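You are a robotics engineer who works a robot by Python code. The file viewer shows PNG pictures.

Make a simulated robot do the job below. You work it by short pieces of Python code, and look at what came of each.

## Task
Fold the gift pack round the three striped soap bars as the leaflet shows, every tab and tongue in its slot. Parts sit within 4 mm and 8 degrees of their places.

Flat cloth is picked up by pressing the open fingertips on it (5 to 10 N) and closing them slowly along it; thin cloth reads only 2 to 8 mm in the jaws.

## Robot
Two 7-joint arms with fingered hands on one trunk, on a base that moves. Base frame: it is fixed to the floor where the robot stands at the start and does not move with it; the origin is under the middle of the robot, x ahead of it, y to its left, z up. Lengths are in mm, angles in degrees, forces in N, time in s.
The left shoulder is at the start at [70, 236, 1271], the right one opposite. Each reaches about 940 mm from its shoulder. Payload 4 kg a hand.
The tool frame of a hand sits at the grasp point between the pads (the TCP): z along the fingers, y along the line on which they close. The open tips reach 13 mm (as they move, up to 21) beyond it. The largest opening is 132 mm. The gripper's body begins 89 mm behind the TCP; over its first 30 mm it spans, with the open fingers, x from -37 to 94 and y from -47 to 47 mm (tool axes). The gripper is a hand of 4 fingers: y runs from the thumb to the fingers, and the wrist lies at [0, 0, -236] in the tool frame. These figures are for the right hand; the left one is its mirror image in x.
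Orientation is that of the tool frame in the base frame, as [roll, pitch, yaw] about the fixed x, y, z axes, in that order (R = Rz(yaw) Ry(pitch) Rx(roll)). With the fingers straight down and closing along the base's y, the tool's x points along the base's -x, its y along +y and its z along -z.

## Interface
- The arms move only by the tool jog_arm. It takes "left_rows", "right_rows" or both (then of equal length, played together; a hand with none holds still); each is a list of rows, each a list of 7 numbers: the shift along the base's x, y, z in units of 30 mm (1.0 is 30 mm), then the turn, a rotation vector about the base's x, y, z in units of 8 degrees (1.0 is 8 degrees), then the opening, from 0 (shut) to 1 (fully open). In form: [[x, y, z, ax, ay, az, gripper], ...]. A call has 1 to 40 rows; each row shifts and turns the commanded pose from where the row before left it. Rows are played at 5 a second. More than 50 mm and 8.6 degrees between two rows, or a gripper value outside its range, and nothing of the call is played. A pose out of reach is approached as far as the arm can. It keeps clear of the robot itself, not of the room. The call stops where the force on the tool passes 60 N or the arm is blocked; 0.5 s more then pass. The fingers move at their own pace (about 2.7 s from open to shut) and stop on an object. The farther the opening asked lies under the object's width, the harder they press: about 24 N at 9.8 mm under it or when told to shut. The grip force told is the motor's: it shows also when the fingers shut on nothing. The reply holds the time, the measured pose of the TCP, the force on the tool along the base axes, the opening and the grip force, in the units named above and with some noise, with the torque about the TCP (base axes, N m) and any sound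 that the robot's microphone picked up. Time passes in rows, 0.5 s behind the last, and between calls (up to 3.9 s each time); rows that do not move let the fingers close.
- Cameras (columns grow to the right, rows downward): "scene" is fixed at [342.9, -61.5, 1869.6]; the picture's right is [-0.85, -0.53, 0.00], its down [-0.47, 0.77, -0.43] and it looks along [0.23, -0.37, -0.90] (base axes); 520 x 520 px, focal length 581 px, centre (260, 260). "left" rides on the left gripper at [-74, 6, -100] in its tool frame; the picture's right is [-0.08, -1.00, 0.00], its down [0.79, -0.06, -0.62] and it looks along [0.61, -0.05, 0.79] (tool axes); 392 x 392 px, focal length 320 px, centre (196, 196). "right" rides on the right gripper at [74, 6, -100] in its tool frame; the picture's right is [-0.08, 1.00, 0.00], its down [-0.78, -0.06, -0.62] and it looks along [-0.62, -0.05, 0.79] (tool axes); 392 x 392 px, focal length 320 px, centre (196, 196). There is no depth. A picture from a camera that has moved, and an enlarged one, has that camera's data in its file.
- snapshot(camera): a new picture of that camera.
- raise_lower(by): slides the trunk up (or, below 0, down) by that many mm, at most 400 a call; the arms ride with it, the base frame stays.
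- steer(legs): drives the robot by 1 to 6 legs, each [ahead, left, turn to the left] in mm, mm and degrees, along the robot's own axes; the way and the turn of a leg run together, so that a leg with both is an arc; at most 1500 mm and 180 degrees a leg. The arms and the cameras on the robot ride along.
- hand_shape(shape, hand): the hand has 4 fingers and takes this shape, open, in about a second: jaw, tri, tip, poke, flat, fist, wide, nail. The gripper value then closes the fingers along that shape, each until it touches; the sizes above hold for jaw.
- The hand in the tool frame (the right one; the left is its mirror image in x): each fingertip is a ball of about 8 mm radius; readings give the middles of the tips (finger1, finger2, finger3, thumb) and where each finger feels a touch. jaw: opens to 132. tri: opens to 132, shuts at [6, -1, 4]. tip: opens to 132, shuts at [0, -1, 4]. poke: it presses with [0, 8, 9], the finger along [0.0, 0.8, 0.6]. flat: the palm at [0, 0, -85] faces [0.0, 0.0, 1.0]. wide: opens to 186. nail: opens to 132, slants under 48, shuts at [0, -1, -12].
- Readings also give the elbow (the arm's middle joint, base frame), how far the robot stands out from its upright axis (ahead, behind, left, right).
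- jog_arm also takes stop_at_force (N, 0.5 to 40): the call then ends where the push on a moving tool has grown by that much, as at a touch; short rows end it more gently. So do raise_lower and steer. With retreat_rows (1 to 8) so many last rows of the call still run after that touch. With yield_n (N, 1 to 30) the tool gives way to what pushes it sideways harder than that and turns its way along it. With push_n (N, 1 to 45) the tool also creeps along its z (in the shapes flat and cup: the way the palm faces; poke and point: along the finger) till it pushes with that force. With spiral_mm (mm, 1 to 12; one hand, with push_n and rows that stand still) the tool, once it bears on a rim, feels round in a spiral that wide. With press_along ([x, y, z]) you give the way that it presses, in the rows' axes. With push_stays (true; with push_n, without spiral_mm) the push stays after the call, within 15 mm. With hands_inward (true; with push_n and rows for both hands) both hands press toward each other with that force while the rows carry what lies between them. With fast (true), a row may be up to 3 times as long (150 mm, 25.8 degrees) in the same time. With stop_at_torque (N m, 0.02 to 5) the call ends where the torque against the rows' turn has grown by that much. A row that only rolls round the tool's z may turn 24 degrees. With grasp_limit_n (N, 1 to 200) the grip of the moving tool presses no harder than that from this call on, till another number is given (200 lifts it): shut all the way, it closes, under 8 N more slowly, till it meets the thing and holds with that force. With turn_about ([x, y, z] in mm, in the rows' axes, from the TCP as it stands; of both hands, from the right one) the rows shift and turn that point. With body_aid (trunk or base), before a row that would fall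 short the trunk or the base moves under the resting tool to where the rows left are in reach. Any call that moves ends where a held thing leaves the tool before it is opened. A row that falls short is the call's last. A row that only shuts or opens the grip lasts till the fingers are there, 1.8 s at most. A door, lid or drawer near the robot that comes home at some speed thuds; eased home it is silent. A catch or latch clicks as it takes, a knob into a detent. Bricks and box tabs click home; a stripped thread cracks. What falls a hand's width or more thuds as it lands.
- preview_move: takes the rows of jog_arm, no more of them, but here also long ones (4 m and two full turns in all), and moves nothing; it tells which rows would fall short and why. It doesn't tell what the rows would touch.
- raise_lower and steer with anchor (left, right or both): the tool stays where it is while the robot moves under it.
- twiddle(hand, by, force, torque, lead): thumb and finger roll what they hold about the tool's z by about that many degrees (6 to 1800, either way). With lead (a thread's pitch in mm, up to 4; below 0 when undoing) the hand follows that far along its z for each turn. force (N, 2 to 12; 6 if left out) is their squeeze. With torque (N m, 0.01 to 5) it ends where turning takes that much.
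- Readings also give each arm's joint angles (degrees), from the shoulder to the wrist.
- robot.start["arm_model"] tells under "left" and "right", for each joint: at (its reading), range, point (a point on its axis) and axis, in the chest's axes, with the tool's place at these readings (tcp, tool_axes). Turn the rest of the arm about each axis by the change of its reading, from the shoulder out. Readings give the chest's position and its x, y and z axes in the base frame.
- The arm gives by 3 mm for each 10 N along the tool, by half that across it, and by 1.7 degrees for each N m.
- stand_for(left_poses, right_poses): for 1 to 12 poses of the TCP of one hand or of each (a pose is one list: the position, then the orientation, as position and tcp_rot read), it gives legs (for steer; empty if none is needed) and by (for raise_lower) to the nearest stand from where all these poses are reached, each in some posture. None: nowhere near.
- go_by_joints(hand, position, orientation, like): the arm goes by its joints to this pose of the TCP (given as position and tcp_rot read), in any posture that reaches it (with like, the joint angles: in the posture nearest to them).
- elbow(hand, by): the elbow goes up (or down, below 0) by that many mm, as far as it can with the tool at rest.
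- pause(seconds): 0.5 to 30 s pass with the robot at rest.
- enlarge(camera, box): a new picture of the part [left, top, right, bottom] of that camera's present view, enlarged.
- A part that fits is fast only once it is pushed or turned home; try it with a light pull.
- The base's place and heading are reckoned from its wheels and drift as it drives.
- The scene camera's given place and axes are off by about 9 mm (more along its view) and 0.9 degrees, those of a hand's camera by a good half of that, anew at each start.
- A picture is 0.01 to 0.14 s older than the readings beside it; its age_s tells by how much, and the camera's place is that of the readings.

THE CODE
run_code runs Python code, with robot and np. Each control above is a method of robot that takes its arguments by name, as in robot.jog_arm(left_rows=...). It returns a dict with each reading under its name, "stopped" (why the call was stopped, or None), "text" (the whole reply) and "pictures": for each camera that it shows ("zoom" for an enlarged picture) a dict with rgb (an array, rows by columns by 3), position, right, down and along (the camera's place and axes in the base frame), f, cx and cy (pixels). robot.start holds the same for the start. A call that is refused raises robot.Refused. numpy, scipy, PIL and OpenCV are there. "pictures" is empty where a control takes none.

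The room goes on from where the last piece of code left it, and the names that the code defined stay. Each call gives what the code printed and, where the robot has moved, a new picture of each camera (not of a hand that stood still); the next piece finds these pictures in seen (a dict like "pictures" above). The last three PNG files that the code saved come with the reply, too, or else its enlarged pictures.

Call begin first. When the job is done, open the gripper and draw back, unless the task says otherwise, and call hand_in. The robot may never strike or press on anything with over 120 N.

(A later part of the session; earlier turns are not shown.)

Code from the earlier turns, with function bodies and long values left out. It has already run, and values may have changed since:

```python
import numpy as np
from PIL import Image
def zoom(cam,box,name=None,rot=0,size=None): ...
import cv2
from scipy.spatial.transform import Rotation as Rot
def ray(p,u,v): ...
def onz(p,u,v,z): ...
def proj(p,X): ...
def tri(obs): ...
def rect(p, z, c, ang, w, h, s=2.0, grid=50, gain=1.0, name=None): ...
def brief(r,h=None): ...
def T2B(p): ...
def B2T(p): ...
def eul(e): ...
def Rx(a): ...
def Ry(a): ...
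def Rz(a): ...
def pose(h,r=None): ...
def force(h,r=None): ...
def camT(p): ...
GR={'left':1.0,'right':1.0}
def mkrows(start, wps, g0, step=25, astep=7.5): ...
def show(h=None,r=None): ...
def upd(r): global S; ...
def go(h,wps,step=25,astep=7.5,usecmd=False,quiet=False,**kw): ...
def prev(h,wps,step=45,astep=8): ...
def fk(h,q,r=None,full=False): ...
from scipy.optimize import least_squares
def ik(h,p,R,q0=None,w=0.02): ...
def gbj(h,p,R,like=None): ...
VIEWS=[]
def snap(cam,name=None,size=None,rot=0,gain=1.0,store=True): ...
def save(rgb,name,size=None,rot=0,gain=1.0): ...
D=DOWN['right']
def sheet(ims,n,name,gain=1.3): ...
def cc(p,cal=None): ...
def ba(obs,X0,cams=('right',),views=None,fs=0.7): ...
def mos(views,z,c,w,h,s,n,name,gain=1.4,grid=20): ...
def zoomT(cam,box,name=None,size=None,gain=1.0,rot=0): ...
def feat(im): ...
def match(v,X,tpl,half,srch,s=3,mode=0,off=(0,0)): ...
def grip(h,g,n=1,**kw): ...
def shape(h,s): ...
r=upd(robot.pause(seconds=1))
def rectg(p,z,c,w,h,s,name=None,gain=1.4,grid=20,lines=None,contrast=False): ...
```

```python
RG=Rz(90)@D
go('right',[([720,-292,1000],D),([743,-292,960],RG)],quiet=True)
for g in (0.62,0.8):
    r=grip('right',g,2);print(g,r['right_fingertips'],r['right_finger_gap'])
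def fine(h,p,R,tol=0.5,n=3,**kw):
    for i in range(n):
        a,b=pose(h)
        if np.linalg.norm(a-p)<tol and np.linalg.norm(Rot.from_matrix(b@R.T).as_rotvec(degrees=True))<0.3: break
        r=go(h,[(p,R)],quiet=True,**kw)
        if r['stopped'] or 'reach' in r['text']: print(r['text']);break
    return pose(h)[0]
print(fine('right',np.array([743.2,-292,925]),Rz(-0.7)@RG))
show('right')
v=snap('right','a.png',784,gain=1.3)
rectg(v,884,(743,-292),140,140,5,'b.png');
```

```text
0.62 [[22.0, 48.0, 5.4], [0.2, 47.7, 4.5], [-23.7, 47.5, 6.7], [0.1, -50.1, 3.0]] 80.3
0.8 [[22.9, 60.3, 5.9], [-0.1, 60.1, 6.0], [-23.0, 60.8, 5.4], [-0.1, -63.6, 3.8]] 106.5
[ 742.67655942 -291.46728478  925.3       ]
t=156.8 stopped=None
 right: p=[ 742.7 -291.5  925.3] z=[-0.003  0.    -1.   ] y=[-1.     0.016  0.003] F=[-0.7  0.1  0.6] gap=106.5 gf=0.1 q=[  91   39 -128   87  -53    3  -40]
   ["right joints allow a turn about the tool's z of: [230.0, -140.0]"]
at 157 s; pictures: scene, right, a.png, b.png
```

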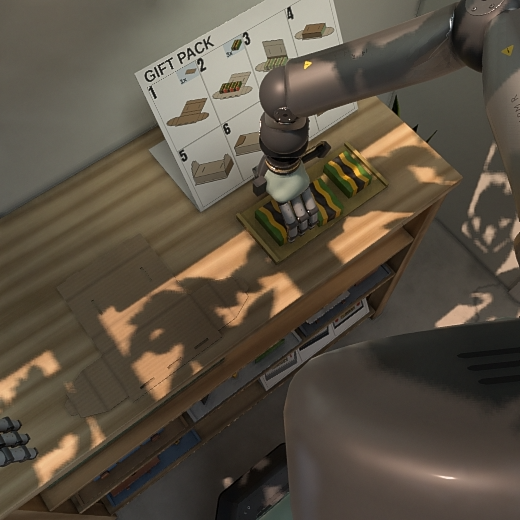

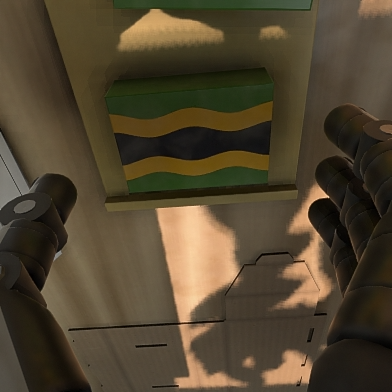

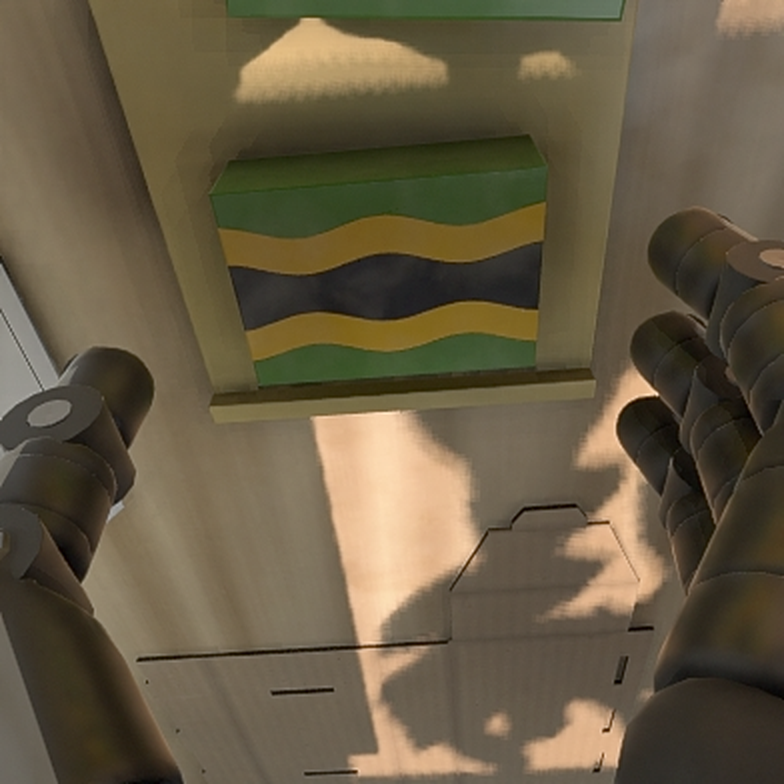

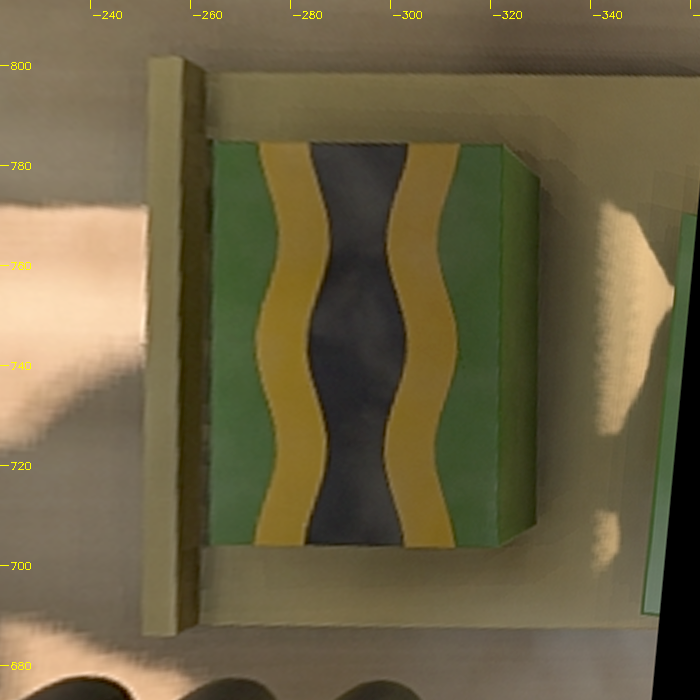

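```python
def pick(c,yaw):
    R=Rz(yaw)@RG
    r=go('right',[([c[0]-1,c[1],877],R)],step=5,stop_at_force=4,quiet=True)
    if r['stopped']: show('right');return
    fine('right',np.array([c[0]-1,c[1],877]),R)
    r=grip('right',0.5,5,grasp_limit_n=10);show('right');print(r['right_fingertips'],[l for l in r['text'].split('\n') if 'touch' in l])
    pk=pose('right')
    r=go('right',[([c[0]-1,c[1],900],R,None,5),([c[0]-1,c[1],945],R)],step=12)
    r=upd(robot.pause(seconds=0.6));print(r['right_mean force'],r['right_fingertips'])
    return pk
pk=pick((744.2,-293),-0.5)
v=snap('right','a.png',784,gain=1.3,store=False)
```

```text
t=162.5 stopped=None
 right: p=[ 744.2 -292.8  876.3] z=[ 0.003 -0.    -1.   ] y=[-1.     0.014 -0.003] F=[-0.6 -0.7 -0.3] gap=73.8 gf=10.2 q=[  83   37 -124   81  -51    0  -44]
   ["right joints allow a turn about the tool's z of: [240.0, -140.0]"]
[[22.7, 42.6, 5.3], [0.0, 43.4, 5.1], [-22.6, 42.5, 5.1], [-0.3, -51.3, 3.3]] ['right_touch: [[22.5, 36.9, 5.2], [0.6, 37.1, 5.3], [-22.9, 37.0, 5.1], [0.3, -43.6, 1.4]]']
t=164.8 stopped=None
 right: p=[ 742.9 -293.5  945.8] z=[-0.007 -0.003 -1.   ] y=[-1.     0.009  0.007] F=[ 0.7 -0.9 -2.1] gap=73.8 gf=9.8 q=[  91   41 -122   89  -59    1  -42]
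   ["right joints allow a turn about the tool's z of: [220.0, -140.0]"]
[-0.24, -0.12, -1.28] [[22.7, 42.6, 5.3], [0.0, 43.4, 5.1], [-22.6, 42.5, 5.1], [-0.3, -51.3, 3.3]]
at 165 s; pictures: scene, right, a.png
```

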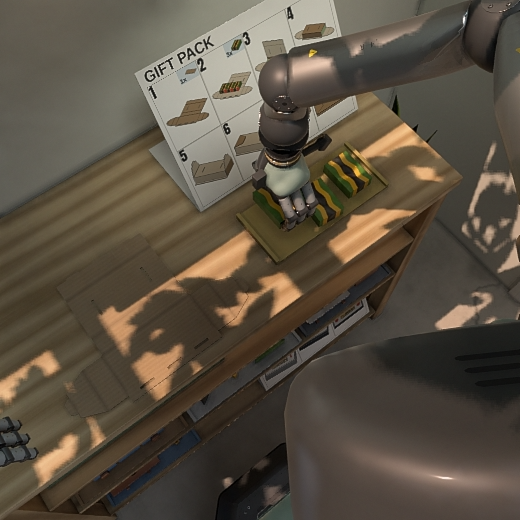

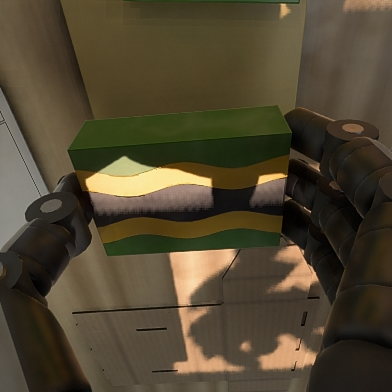

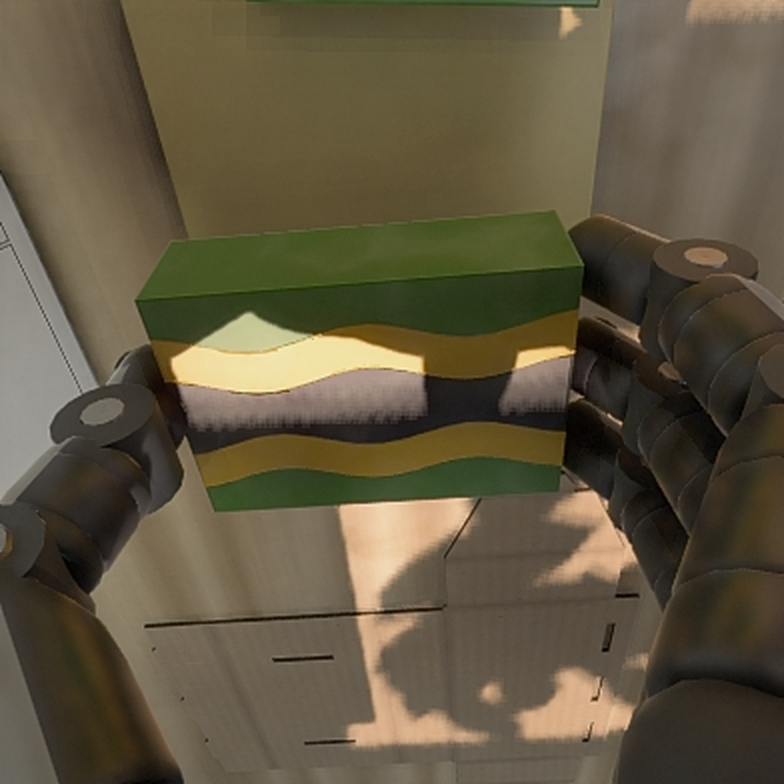

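```python
def soap_pose(v,pts,sc=2,L=80.6,W=57.7):
    # pts: top (+u,-v),(-u,-v),(-u,+v),(+u,+v), bottom (+u,-v),(-u,-v)
    vv=cc(v);pts=np.array(pts)/sc
    def model(x):
        h=x[6];M=np.array([[L/2,-W/2,0],[-L/2,-W/2,0],[-L/2,W/2,0],[L/2,W/2,0],[L/2,-W/2,-h],[-L/2,-W/2,-h]])[:len(pts)]
        return M@Rot.from_rotvec(np.radians(x[3:6])).as_matrix().T+x[:3]
    s=least_squares(lambda x:np.r_[(proj(vv,model(x))-pts).ravel(),0.05*(x[6]-25)],np.r_[v['tp']+[0,0,7],0,0,0,25])
    print('soap',s.x.round(2),'res',np.abs(s.fun).max().round(2),'rel',(s.x[:3]-v['tp']).round(2))
    return s.x
x=soap_pose(v,[(137,300),(583,266),(560,490),(215,512),(171,242),(556,211)])
R0=Rot.from_rotvec(np.radians(x[3:6])).as_matrix()
Rt=R0.T@v['tR'];offs=R0.T@(x[:3]-v['tp']);print(offs,Rt.round(3))
tgt=np.array([687.7,88.5,877.5])
go('right',[(tgt-offs+[0,0,70],Rt)],quiet=True)
go('right',[(tgt-offs+[0,0,14],Rt)],step=12,quiet=True)
print(fine('right',tgt-offs+[0,0,14],Rt),tgt-offs);show('right')
v=snap('right','a.png',784,gain=1.3,store=False)
rectg(v,853,(700,60),300,200,4,'b.png');
```

```text
soap [ 7.4864e+02 -2.9140e+02  9.5037e+02 -3.6000e-01  3.1000e-01 -2.7000e-01
  2.4120e+01] res 0.72 rel [6.51 0.9  5.97]
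[6.47788029 0.8953902  6.00699624] [[-0.004 -1.    -0.002]
 [-1.     0.004  0.003]
 [-0.003  0.002 -1.   ]]
[681.68337865  87.20877982 887.4       ] [681.22211971  87.6046098  871.49300376]
t=172.8 stopped=None
 right: p=[681.7  87.2 887.4] z=[-0.005  0.004 -1.   ] y=[-1.     0.007  0.005] F=[-0.2 -0.4 -0.7] gap=73.4 gf=10.2 q=[  77   -9 -116   66  -63   -2  -12]
   ["right joints allow a turn about the tool's z of: [200.0, -180.0]"]
at 173 s; pictures: scene, right, a.png, b.png
```

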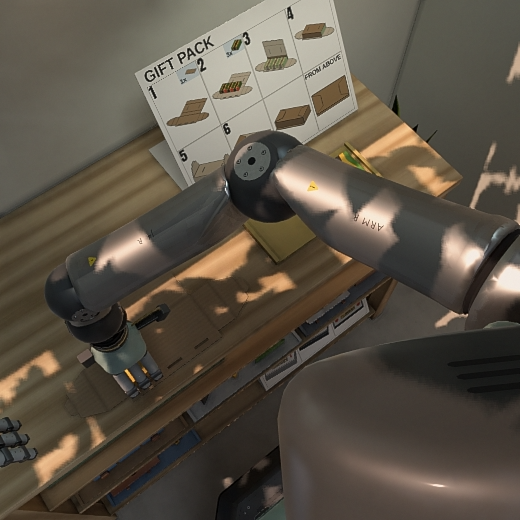

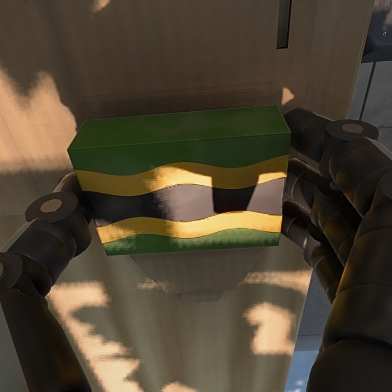

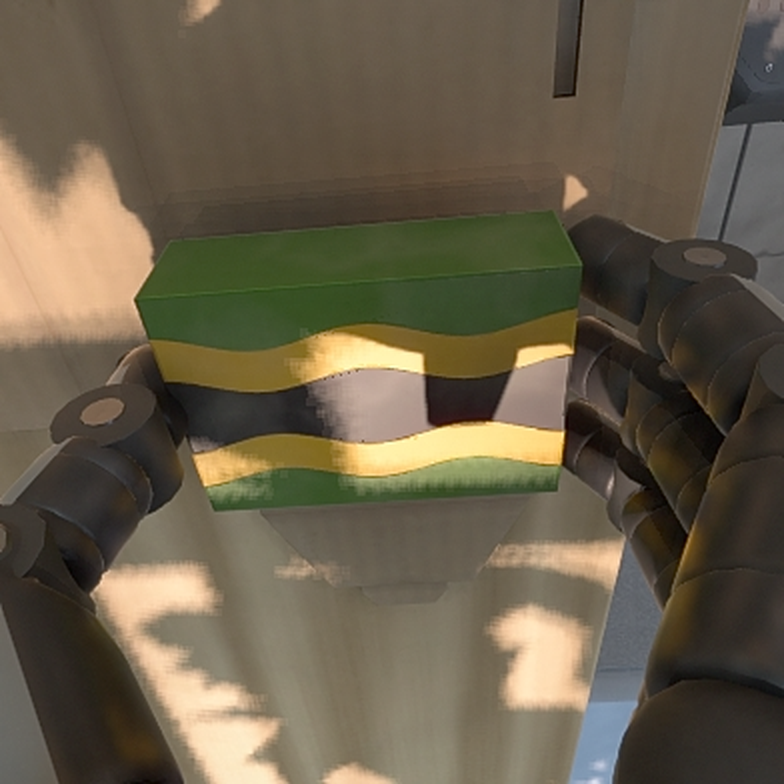

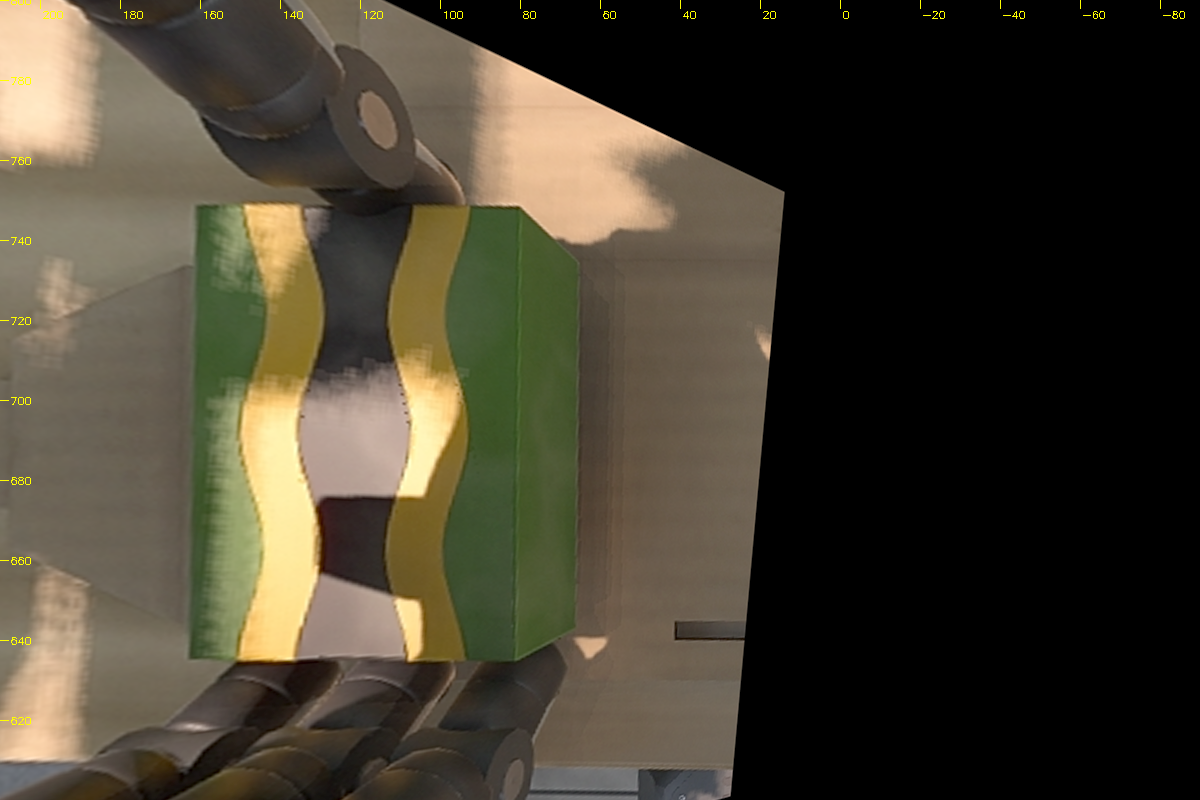

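```python
def place(p,R):
    r=go('right',[([p[0],p[1],876],R)],step=3,stop_at_force=3,quiet=True)
    fine('right',np.array([p[0],p[1],875]),R)
    r=go('right',[([p[0],p[1],866],R)],step=1,stop_at_force=2,quiet=True)
    r=upd(robot.pause(seconds=0.6));print('down at',pose('right')[0].round(1),r['right_mean force'])
    return r
r=place([682.0,86.8],Rt)
```

```text
down at [681.5  88.  872.4] [0.84, -0.36, 0.52]
at 178 s; pictures: scene, right
```

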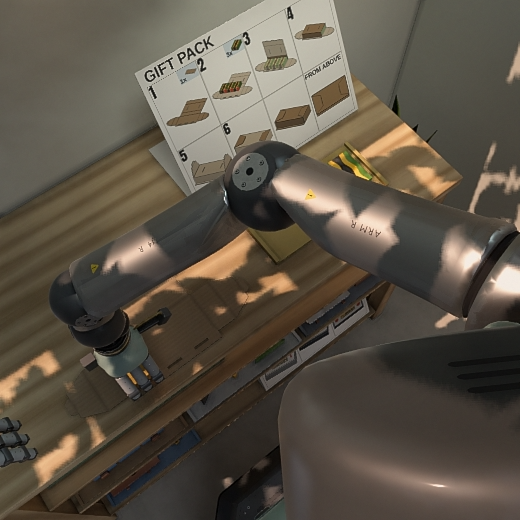

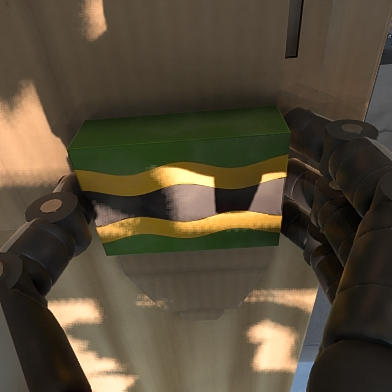

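```python
def release():
    for g in (0.6,0.65,0.72,0.8): grip('right',g,1)
    p,R=pose('right')
    go('right',[(p+[0,0,20],R,None,4),(p+[0,0,80],R)],quiet=True)
release()
v=snap('right',store=False);rectg(v,878,(700,60),200,160,4,'a.png')
go('right',[([724.6,-382.5,950],Rz(-5.9)@RG)],quiet=True)
print(fine('right',np.array([724.6,-382.5,925]),Rz(-5.9)@RG))
v=snap('right',store=False);rectg(v,883.5,(725,-382),140,140,5,'b.png')
z=zoomT('scene',[60,280,260,440]);rectg(z,878,(700,27),300,160,4,'c.png');
```

```text
[ 723.9759589  -382.76946186  922.9       ]
at 190 s; pictures: scene, right, a.png, b.png, c.png
```

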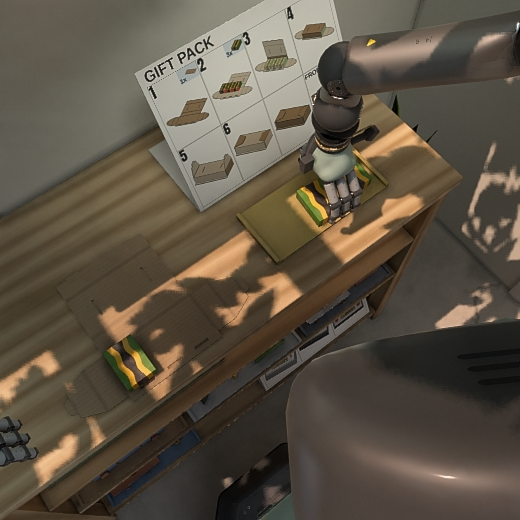

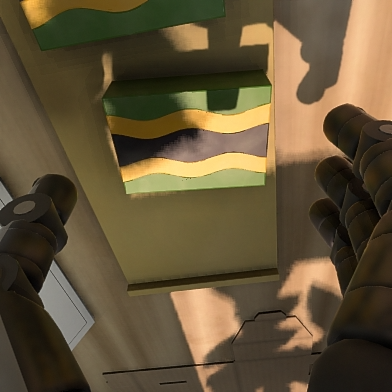

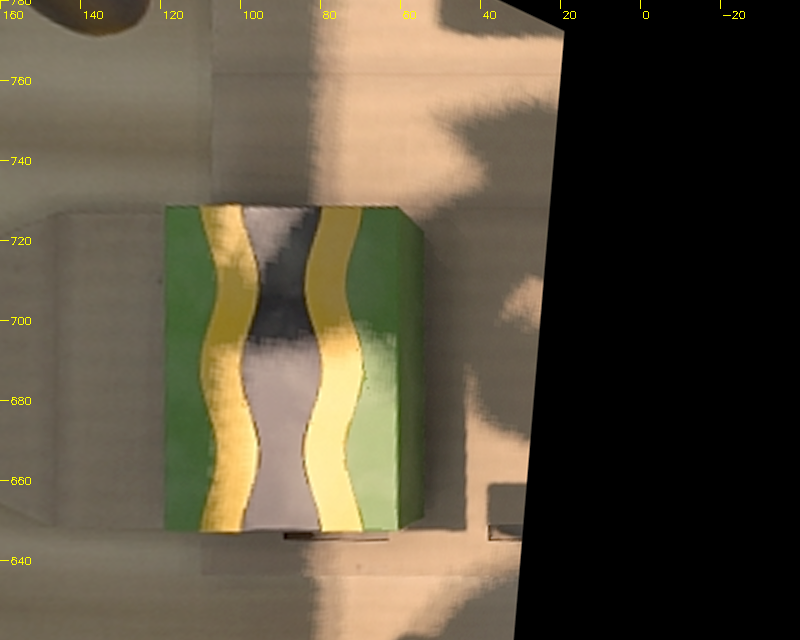

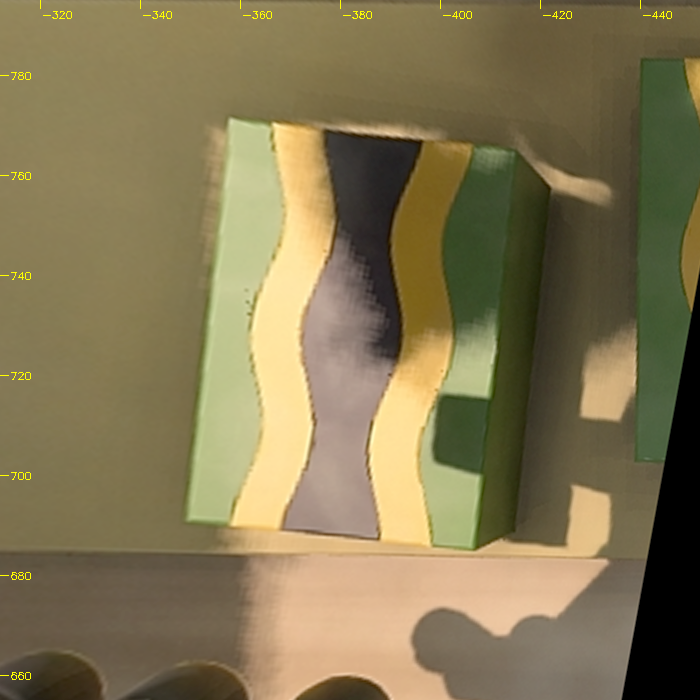

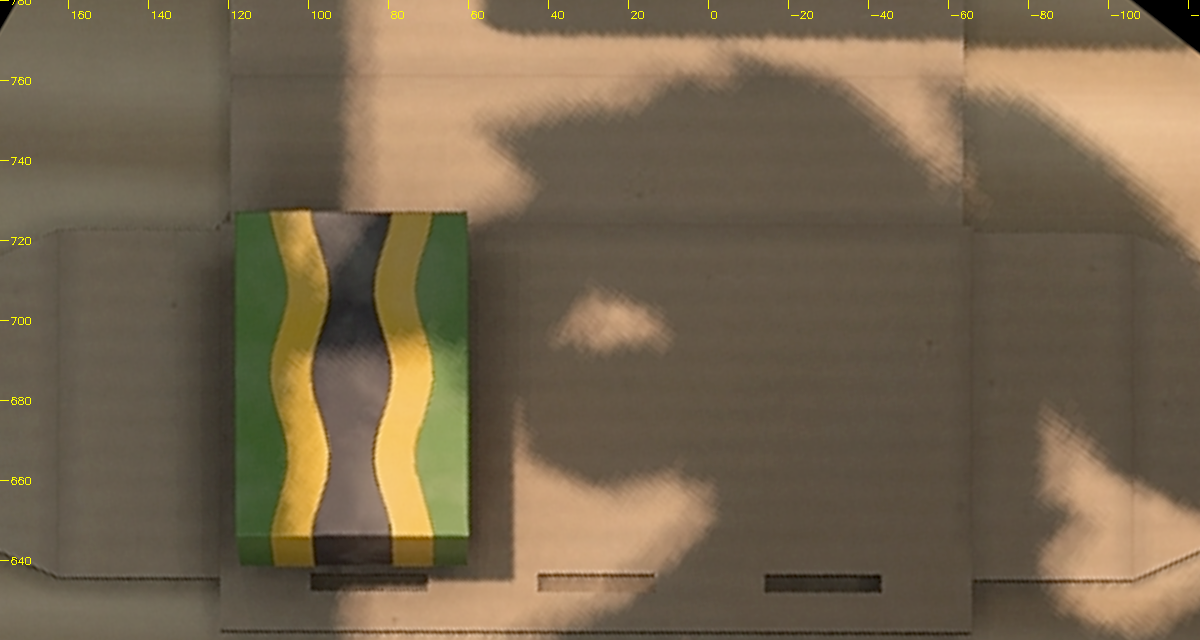

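```python
pk=pick((724.5,-382),-6.0)
v=snap('right','a.png',784,gain=1.3,store=False)
```

```text
t=195.7 stopped=stopped in row 1 (right hand): the held thing left the tool; the commanded pose is now the measured one
 right: p=[ 724.  -383.   878.2] z=[ 0.002  0.005 -1.   ] y=[-0.995  0.099 -0.002] F=[ 0.9 -0.1 -0.6] gap=77.6 gf=10.1 q=[  83   49 -123   81  -51    1  -50]
   ["right joints allow a turn about the tool's z of: [240.0, -130.0]", 'stopped in row 1 (right hand): the held thing left the tool; the commanded pose is now the measured one']
[[23.5, 45.7, 6.3], [-0.7, 46.1, 5.6], [-22.9, 45.5, 5.1], [0.3, -49.2, 4.4]] ['right_touch: [[22.9, 38.9, 5.6], [0.5, 38.9, 5.9], [-23.5, 37.9, 4.4], [0.2, -41.9, 4.6]]']
t=198.0 stopped=None
 right: p=[ 722.3 -382.8  943.9] z=[-0.002 -0.002 -1.   ] y=[-0.995  0.103  0.002] F=[-0.2 -0.4 -2.2] gap=75.8 gf=10.1 q=[  90   53 -121   89  -59    1  -48]
   ["right joints allow a turn about the tool's z of: [230.0, -130.0]"]
[0.15, -0.03, -1.18] [[22.7, 46.0, 4.7], [-0.2, 45.8, 4.7], [-22.9, 45.5, 5.1], [-0.3, -48.2, 4.5]]
at 199 s; pictures: scene, right, a.png
```

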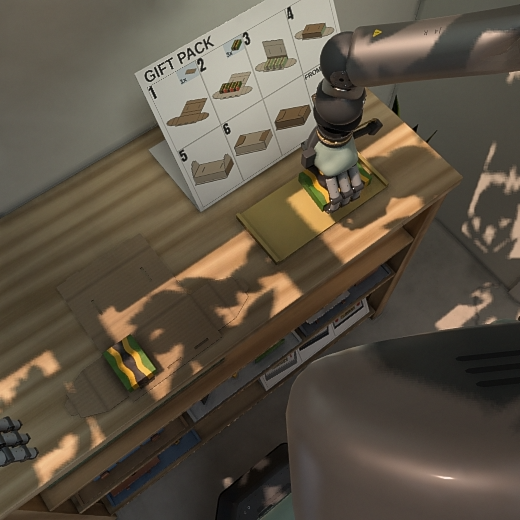

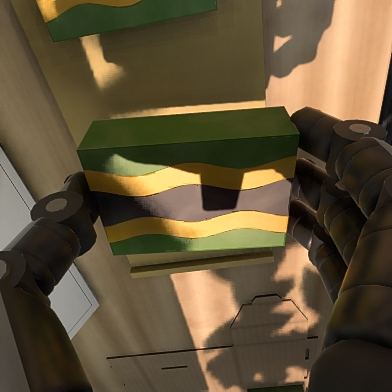

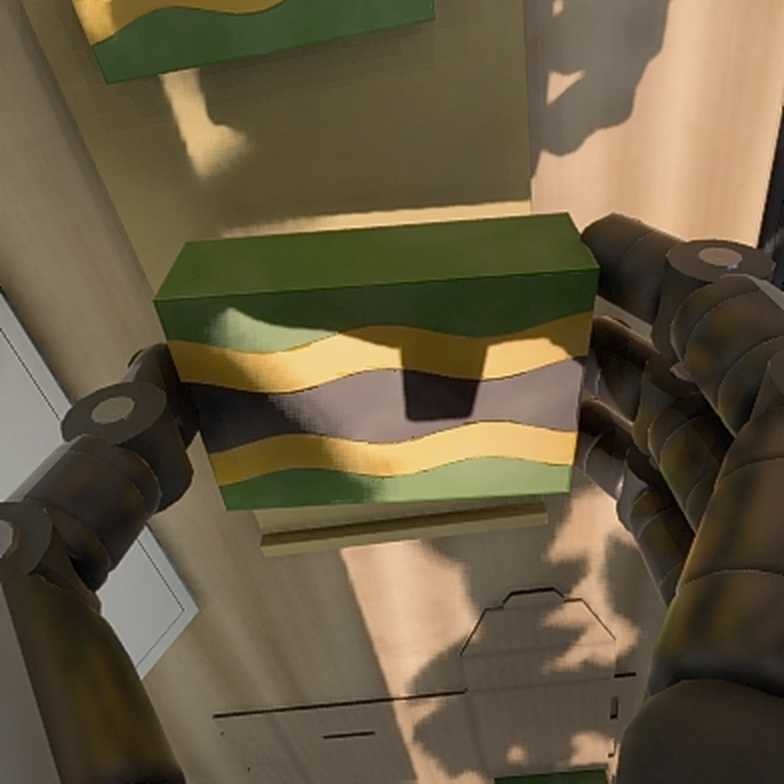

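```python
def carry(v,pts,tgt):
    x=soap_pose(v,pts)
    R0=Rot.from_rotvec(np.radians(x[3:6])).as_matrix()
    Rt=R0.T@v['tR'];offs=R0.T@(x[:3]-v['tp']);print(offs)
    tgt=np.array(tgt)
    go('right',[(tgt-offs+[0,0,70],Rt)],quiet=True)
    go('right',[(tgt-offs+[0,0,34],Rt)],step=12,quiet=True)
    print(fine('right',tgt-offs+[0,0,34],Rt),tgt-offs)
    return tgt-offs,Rt,offs
P,Rt,offs=carry(v,[(155,300),(599,267),(570,491),(227,511),(187,242),(569,212)],[688.7,26.5,878])
v=snap('right','a.png',784,gain=1.3,store=False)
rectg(v,853,(700,20),300,200,4,'b.png');rectg(v,878,(700,60),200,160,4,'c.png');
```

```text
soap [ 7.2493e+02 -3.8137e+02  9.5013e+02 -9.0000e-02  5.0000e-02 -6.1500e+00
  2.4510e+01] res 0.64 rel [2.71 1.82 6.63]
[2.49829599 2.09337055 6.63901806]
[684.63993669  27.62674592 905.2       ] [686.20170401  24.40662945 871.36098194]
at 206 s; pictures: scene, right, a.png, b.png, c.png
```

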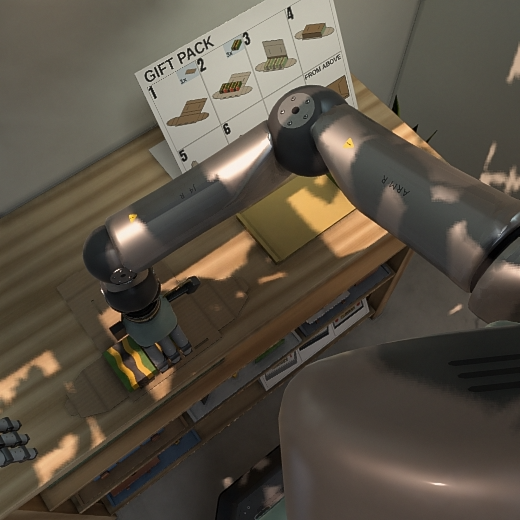

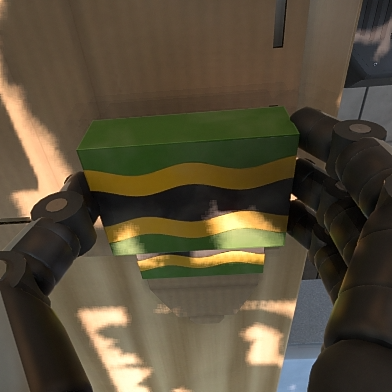

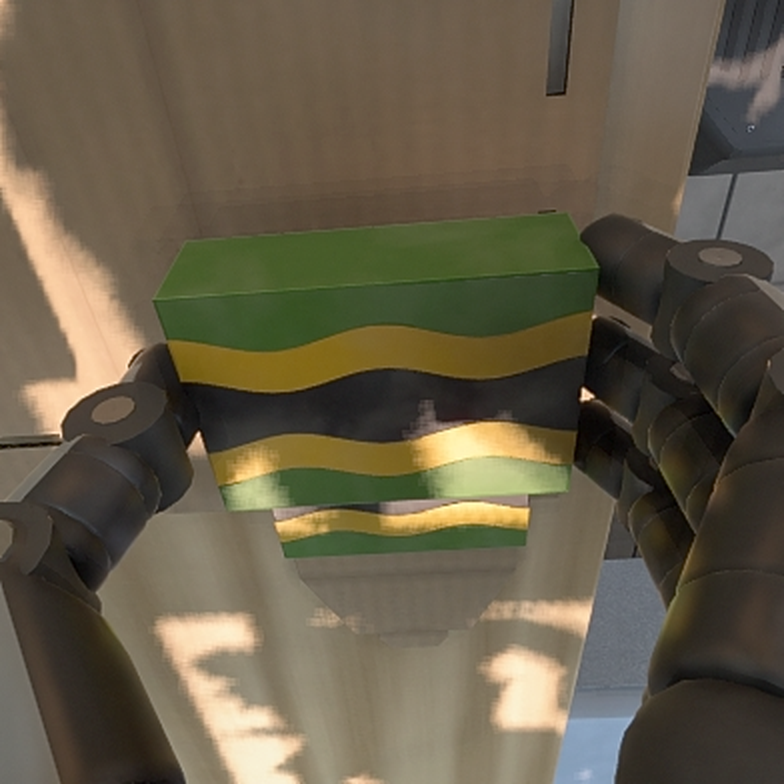

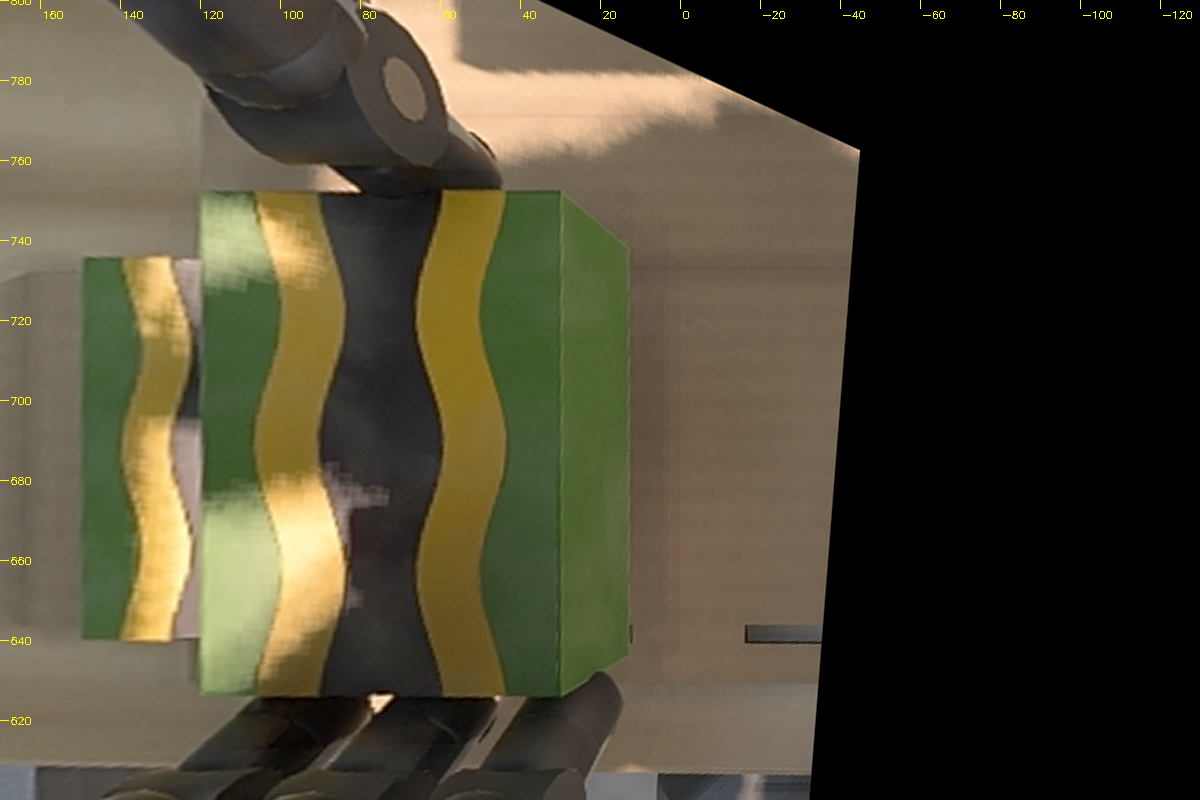

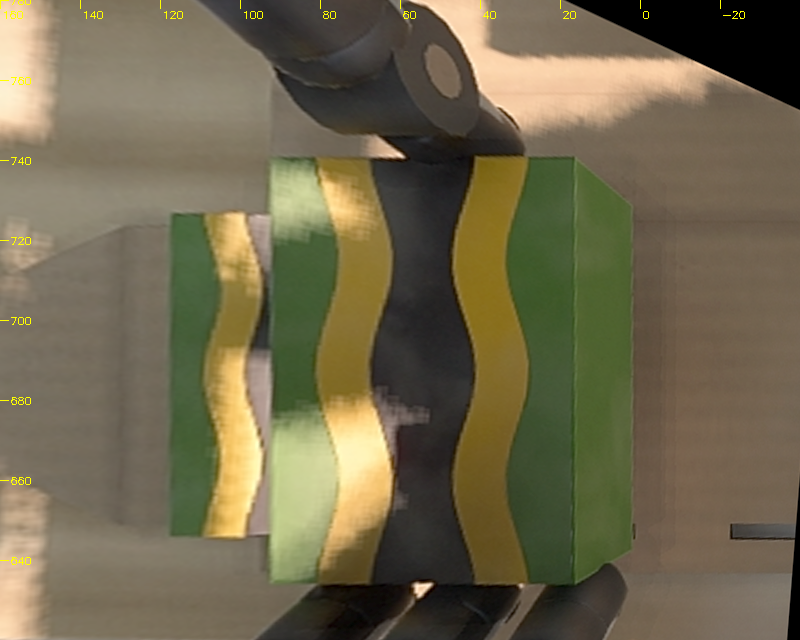

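```python
def fine(h,p,R,tol=0.6,n=5,k=0.6,log=False,**kw):
    p=np.array(p,float)
    for i in range(n):
        a,b=pose(h);rv=Rot.from_matrix(R@b.T).as_rotvec(degrees=True)
        if log: print('  err',(a-p).round(1),rv.round(2))
        if np.linalg.norm(a-p)<tol and np.linalg.norm(rv)<0.35: break
        kk=1 if np.linalg.norm(a-p)>6 or np.linalg.norm(rv)>3 else k
        r=go(h,[(a+kk*(p-a),Rot.from_rotvec(kk*np.radians(rv)).as_matrix()@b),(None,None,None,1)],quiet=True,**kw)
        if r['stopped'] or 'reach' in r['text']: print(r['text'][-300:]);break
    return pose(h)[0]
P=np.array([685.2,25.1,871.4])
print(fine('right',P+[0,0,34],Rt,log=True))
def down(h,z,step=2,f=2.5):
    p,R=pose(h);return go(h,[([p[0],p[1],z],R)],step=step,stop_at_force=f,quiet=True)
r=down('right',877,3,3);show('right')
print(fine('right',P+[0,0,4],Rt,log=True))
r=down('right',866,1,2);r=upd(robot.pause(seconds=0.6));print('down at',pose('right')[0].round(1),r['right_mean force'])
```

```text
err [-0.6  2.5 -0.2] [-0.1   0.15  0.15]
  err [-1.2 -2.5 -0.1] [-0.1   0.15  0.15]
  err [-0.7  0.5  0.2] [-0.11  0.15 -0.35]
  err [1.2 0.9 2.2] [-0.    0.05  0.15]
  err [-0.7 -0.3 -0.8] [-0.    0.05  0.15]
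[684.55529443  24.93549422 904.6       ]
t=211.4 stopped=None
 right: p=[685.5  23.7 878.3] z=[-0.002 -0.    -1.   ] y=[-1.    -0.002  0.002] F=[-1.1  0.2 -2.1] gap=75.7 gf=10.2 q=[  77    2 -115   75  -63   -7  -15]
   ["right joints allow a turn about the tool's z of: [200.0, -180.0]"]
  err [ 0.3 -1.4  2.9] [-0.   -0.05  0.15]
  err [-0.4  1.1 -0.4] [ 0.1  -0.15 -0.25]
  err [ 0.1 -2.2 -0.5] [ 0.1  -0.15 -0.25]
  err [-0.1  1.7  0.4] [ 0.1  -0.15  0.25]
  err [ 0.5 -0.1  0.6] [ 0.1  -0.15  0.25]
[685.87950088  25.09821262 876.3       ]
down at [685.9  26.6 871.3] [-0.48, 0.21, -0.03]
at 217 s; pictures: scene, right
```

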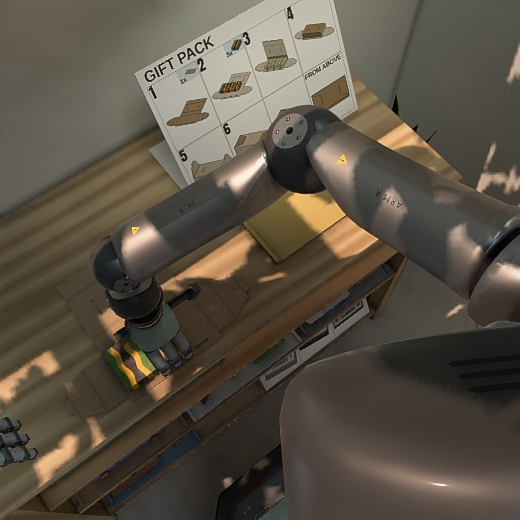

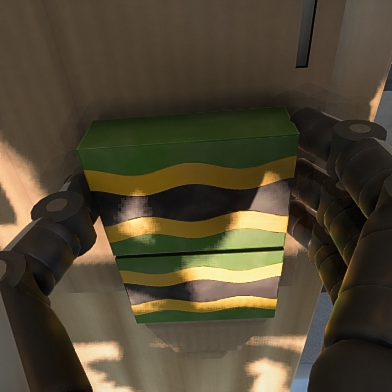

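```python
def rel(h,d,n=1,R=None,**kw):
    rv=np.zeros(3) if R is None else Rot.from_matrix(R).as_rotvec(degrees=True)
    row=[float(x) for x in list(T2B(d)/n/30)+list(T2B(rv)/n/8)]+[GR[h]]
    return upd(robot.jog_arm(**{h+'_rows':[row]*n},**kw))
for i in range(4):
    if pose('right')[0][1]<25.5: break
    rel('right',[0,-0.6,0.2]);print(pose('right')[0].round(1),force('right').round(1))
release()
go('right',[([738.5,-468.5,950],Rz(-0.6)@RG)],quiet=True)
print(fine('right',np.array([738.5,-468.5,925]),Rz(-0.6)@RG,tol=1))
v=snap('right',store=False);rectg(v,883.5,(740,-468),140,140,5,'b.png')
z=zoomT('scene',[60,280,260,440]);rectg(z,878,(700,27),300,160,4,'c.png');
```

```text
[685.7  26.2 871.3] [-0.2 -0.2 -0.4]
[685.1  25.1 871.6] [0.6 0.4 0.1]
[ 737.73931815 -468.53437276  925.4       ]
at 231 s; pictures: scene, right, b.png, c.png
```

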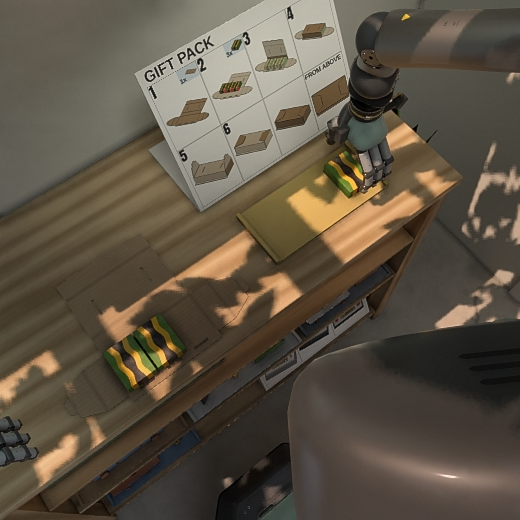

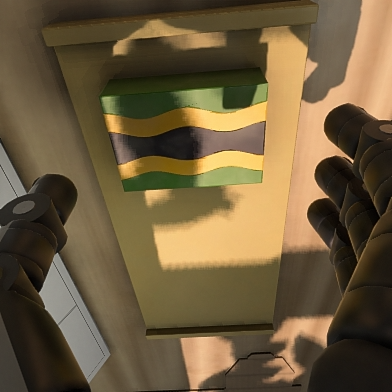

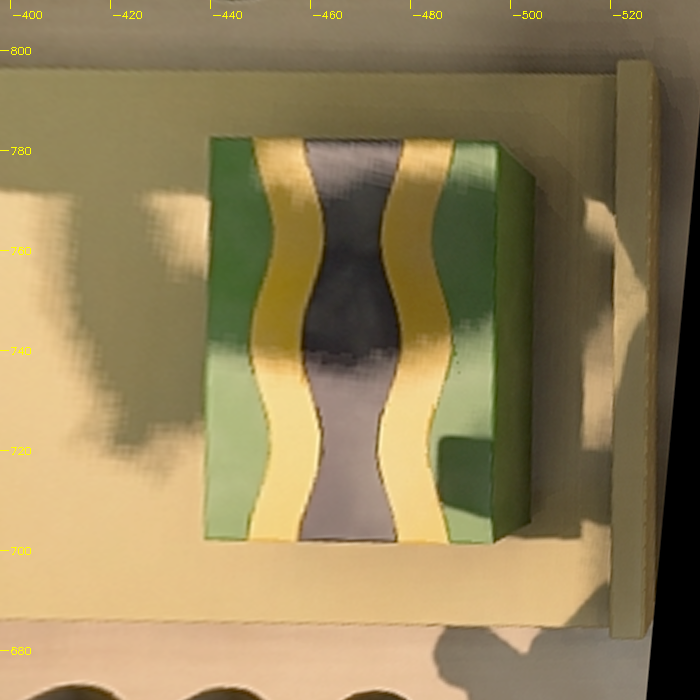

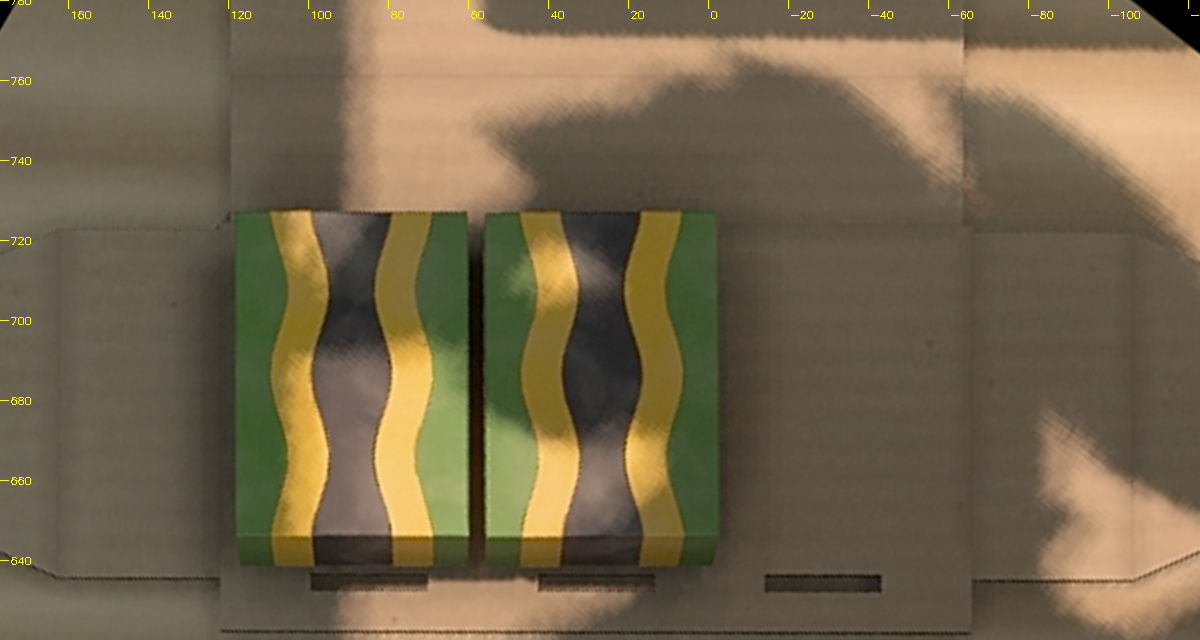

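```python
pk=pick((739.3,-468),-0.7)
v=snap('right','a.png',784,gain=1.3,store=False)
```

```text
t=237.9 stopped=None
 right: p=[ 738.9 -467.1  877. ] z=[ 0.     0.002 -1.   ] y=[-1.     0.016  0.   ] F=[-1.2 -0.2 -0.5] gap=73.3 gf=10.3 q=[  80   51 -122   68  -51    8  -67]
   ["right joints allow a turn about the tool's z of: [260.0, -110.0]"]
[[23.9, 41.6, 5.2], [0.0, 42.2, 4.3], [-23.1, 42.5, 5.5], [0.1, -52.0, 4.1]] ['right_touch: [[23.3, 35.3, 4.5], [-0.8, 35.8, 4.5], [-23.2, 36.1, 5.2], [-0.1, -44.9, 2.4]]']
t=240.1 stopped=None
 right: p=[ 735.8 -466.9  947.4] z=[ 0.002  0.002 -1.   ] y=[-1.     0.016 -0.002] F=[-0.2 -0.2 -1.2] gap=73.6 gf=10.3 q=[  91   56 -123   78  -58    7  -66]
   ["right joints allow a turn about the tool's z of: [250.0, -110.0]"]
[0.08, 0.15, -1.23] [[23.9, 41.6, 5.2], [0.0, 42.2, 4.3], [-22.5, 43.2, 4.4], [-0.2, -50.9, 4.8]]
at 241 s; pictures: scene, right, a.png
```

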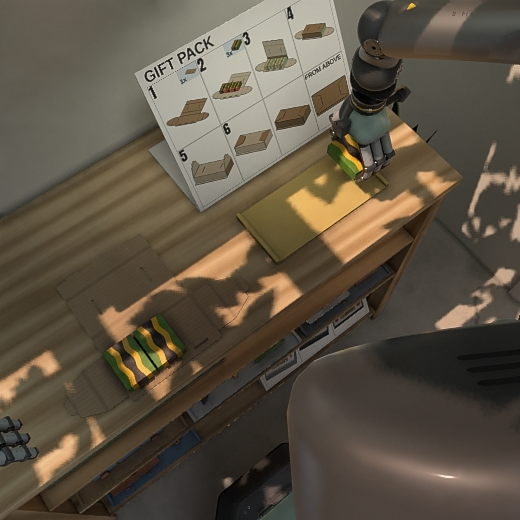

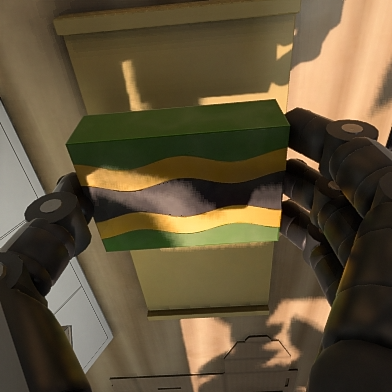

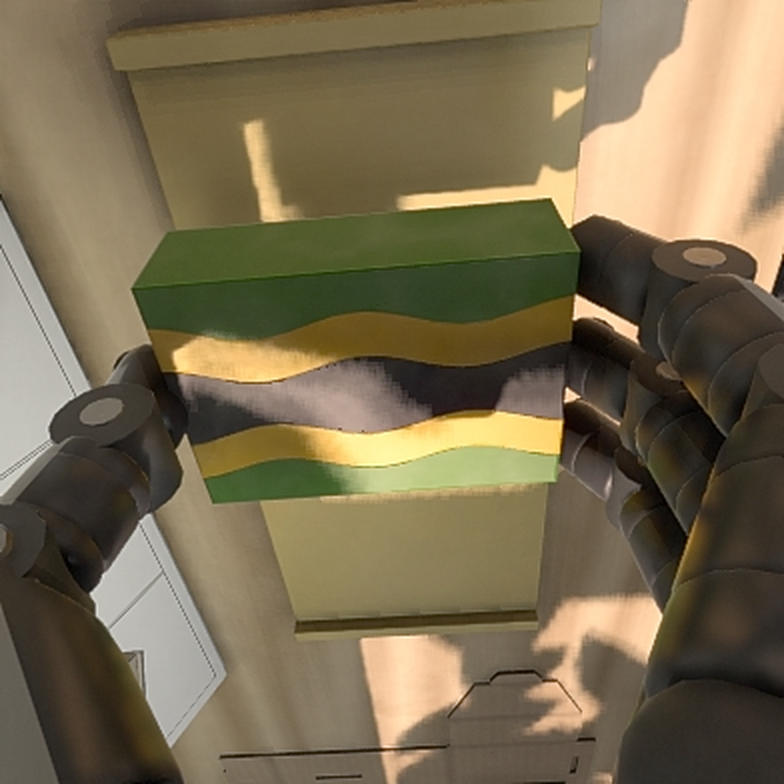

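```python
P,Rt,offs=carry(v,[(133,289),(579,251),(556,482),(212,503),(168,231),(551,199)],[688.2,-34.3,878])
r=down('right',877,3,3);show('right')
print(fine('right',P+[0,0,3],Rt,log=True,k=0.45))
r=down('right',866,1,2);r=upd(robot.pause(seconds=0.6));print('down at',pose('right')[0].round(1),P,r['right_mean force'])
v=snap('right',store=False);rectg(v,878,(700,0),200,160,4,'c.png');rectg(v,853,(700,0),200,160,4,'b.png');
```

```text
soap [ 7.4132e+02 -4.6899e+02  9.5307e+02  1.8000e-01 -2.2000e-01 -7.3000e-01
  2.4760e+01] res 0.56 rel [ 5.61 -1.95  5.97]
[ 5.66156961 -1.85805609  5.95774266]
[683.55547135 -32.25550467 905.9       ] [682.53843039 -32.44194391 872.04225734]
t=251.3 stopped=None
 right: p=[682.8 -32.2 877.6] z=[-0.012  0.002 -1.   ] y=[-1.     0.009  0.012] F=[ 0.3 -0.2 -1.2] gap=73.5 gf=10.0 q=[  77   10 -114   82  -62   -9  -17]
   ["right joints allow a turn about the tool's z of: [200.0, -170.0]"]
  err [0.3 0.2 2.6] [-0.18 -0.48  0.33]
  err [0.8 0.3 0.3] [-0.18 -0.08  0.03]
  err [ 0.6 -0.3  0.2] [-0.08 -0.08 -0.07]
  err [-1.1 -0.6  0.4] [-0.18 -0.08 -0.07]
  err [1.8 0.5 0.9] [0.32 0.22 0.03]
[682.75258679 -32.97340186 874.7       ]
down at [683.7 -31.5 872.6] [682.53843039 -32.44194391 872.04225734] [-0.27, -0.16, -0.39]
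at 257 s; pictures: scene, right, c.png, b.png
```

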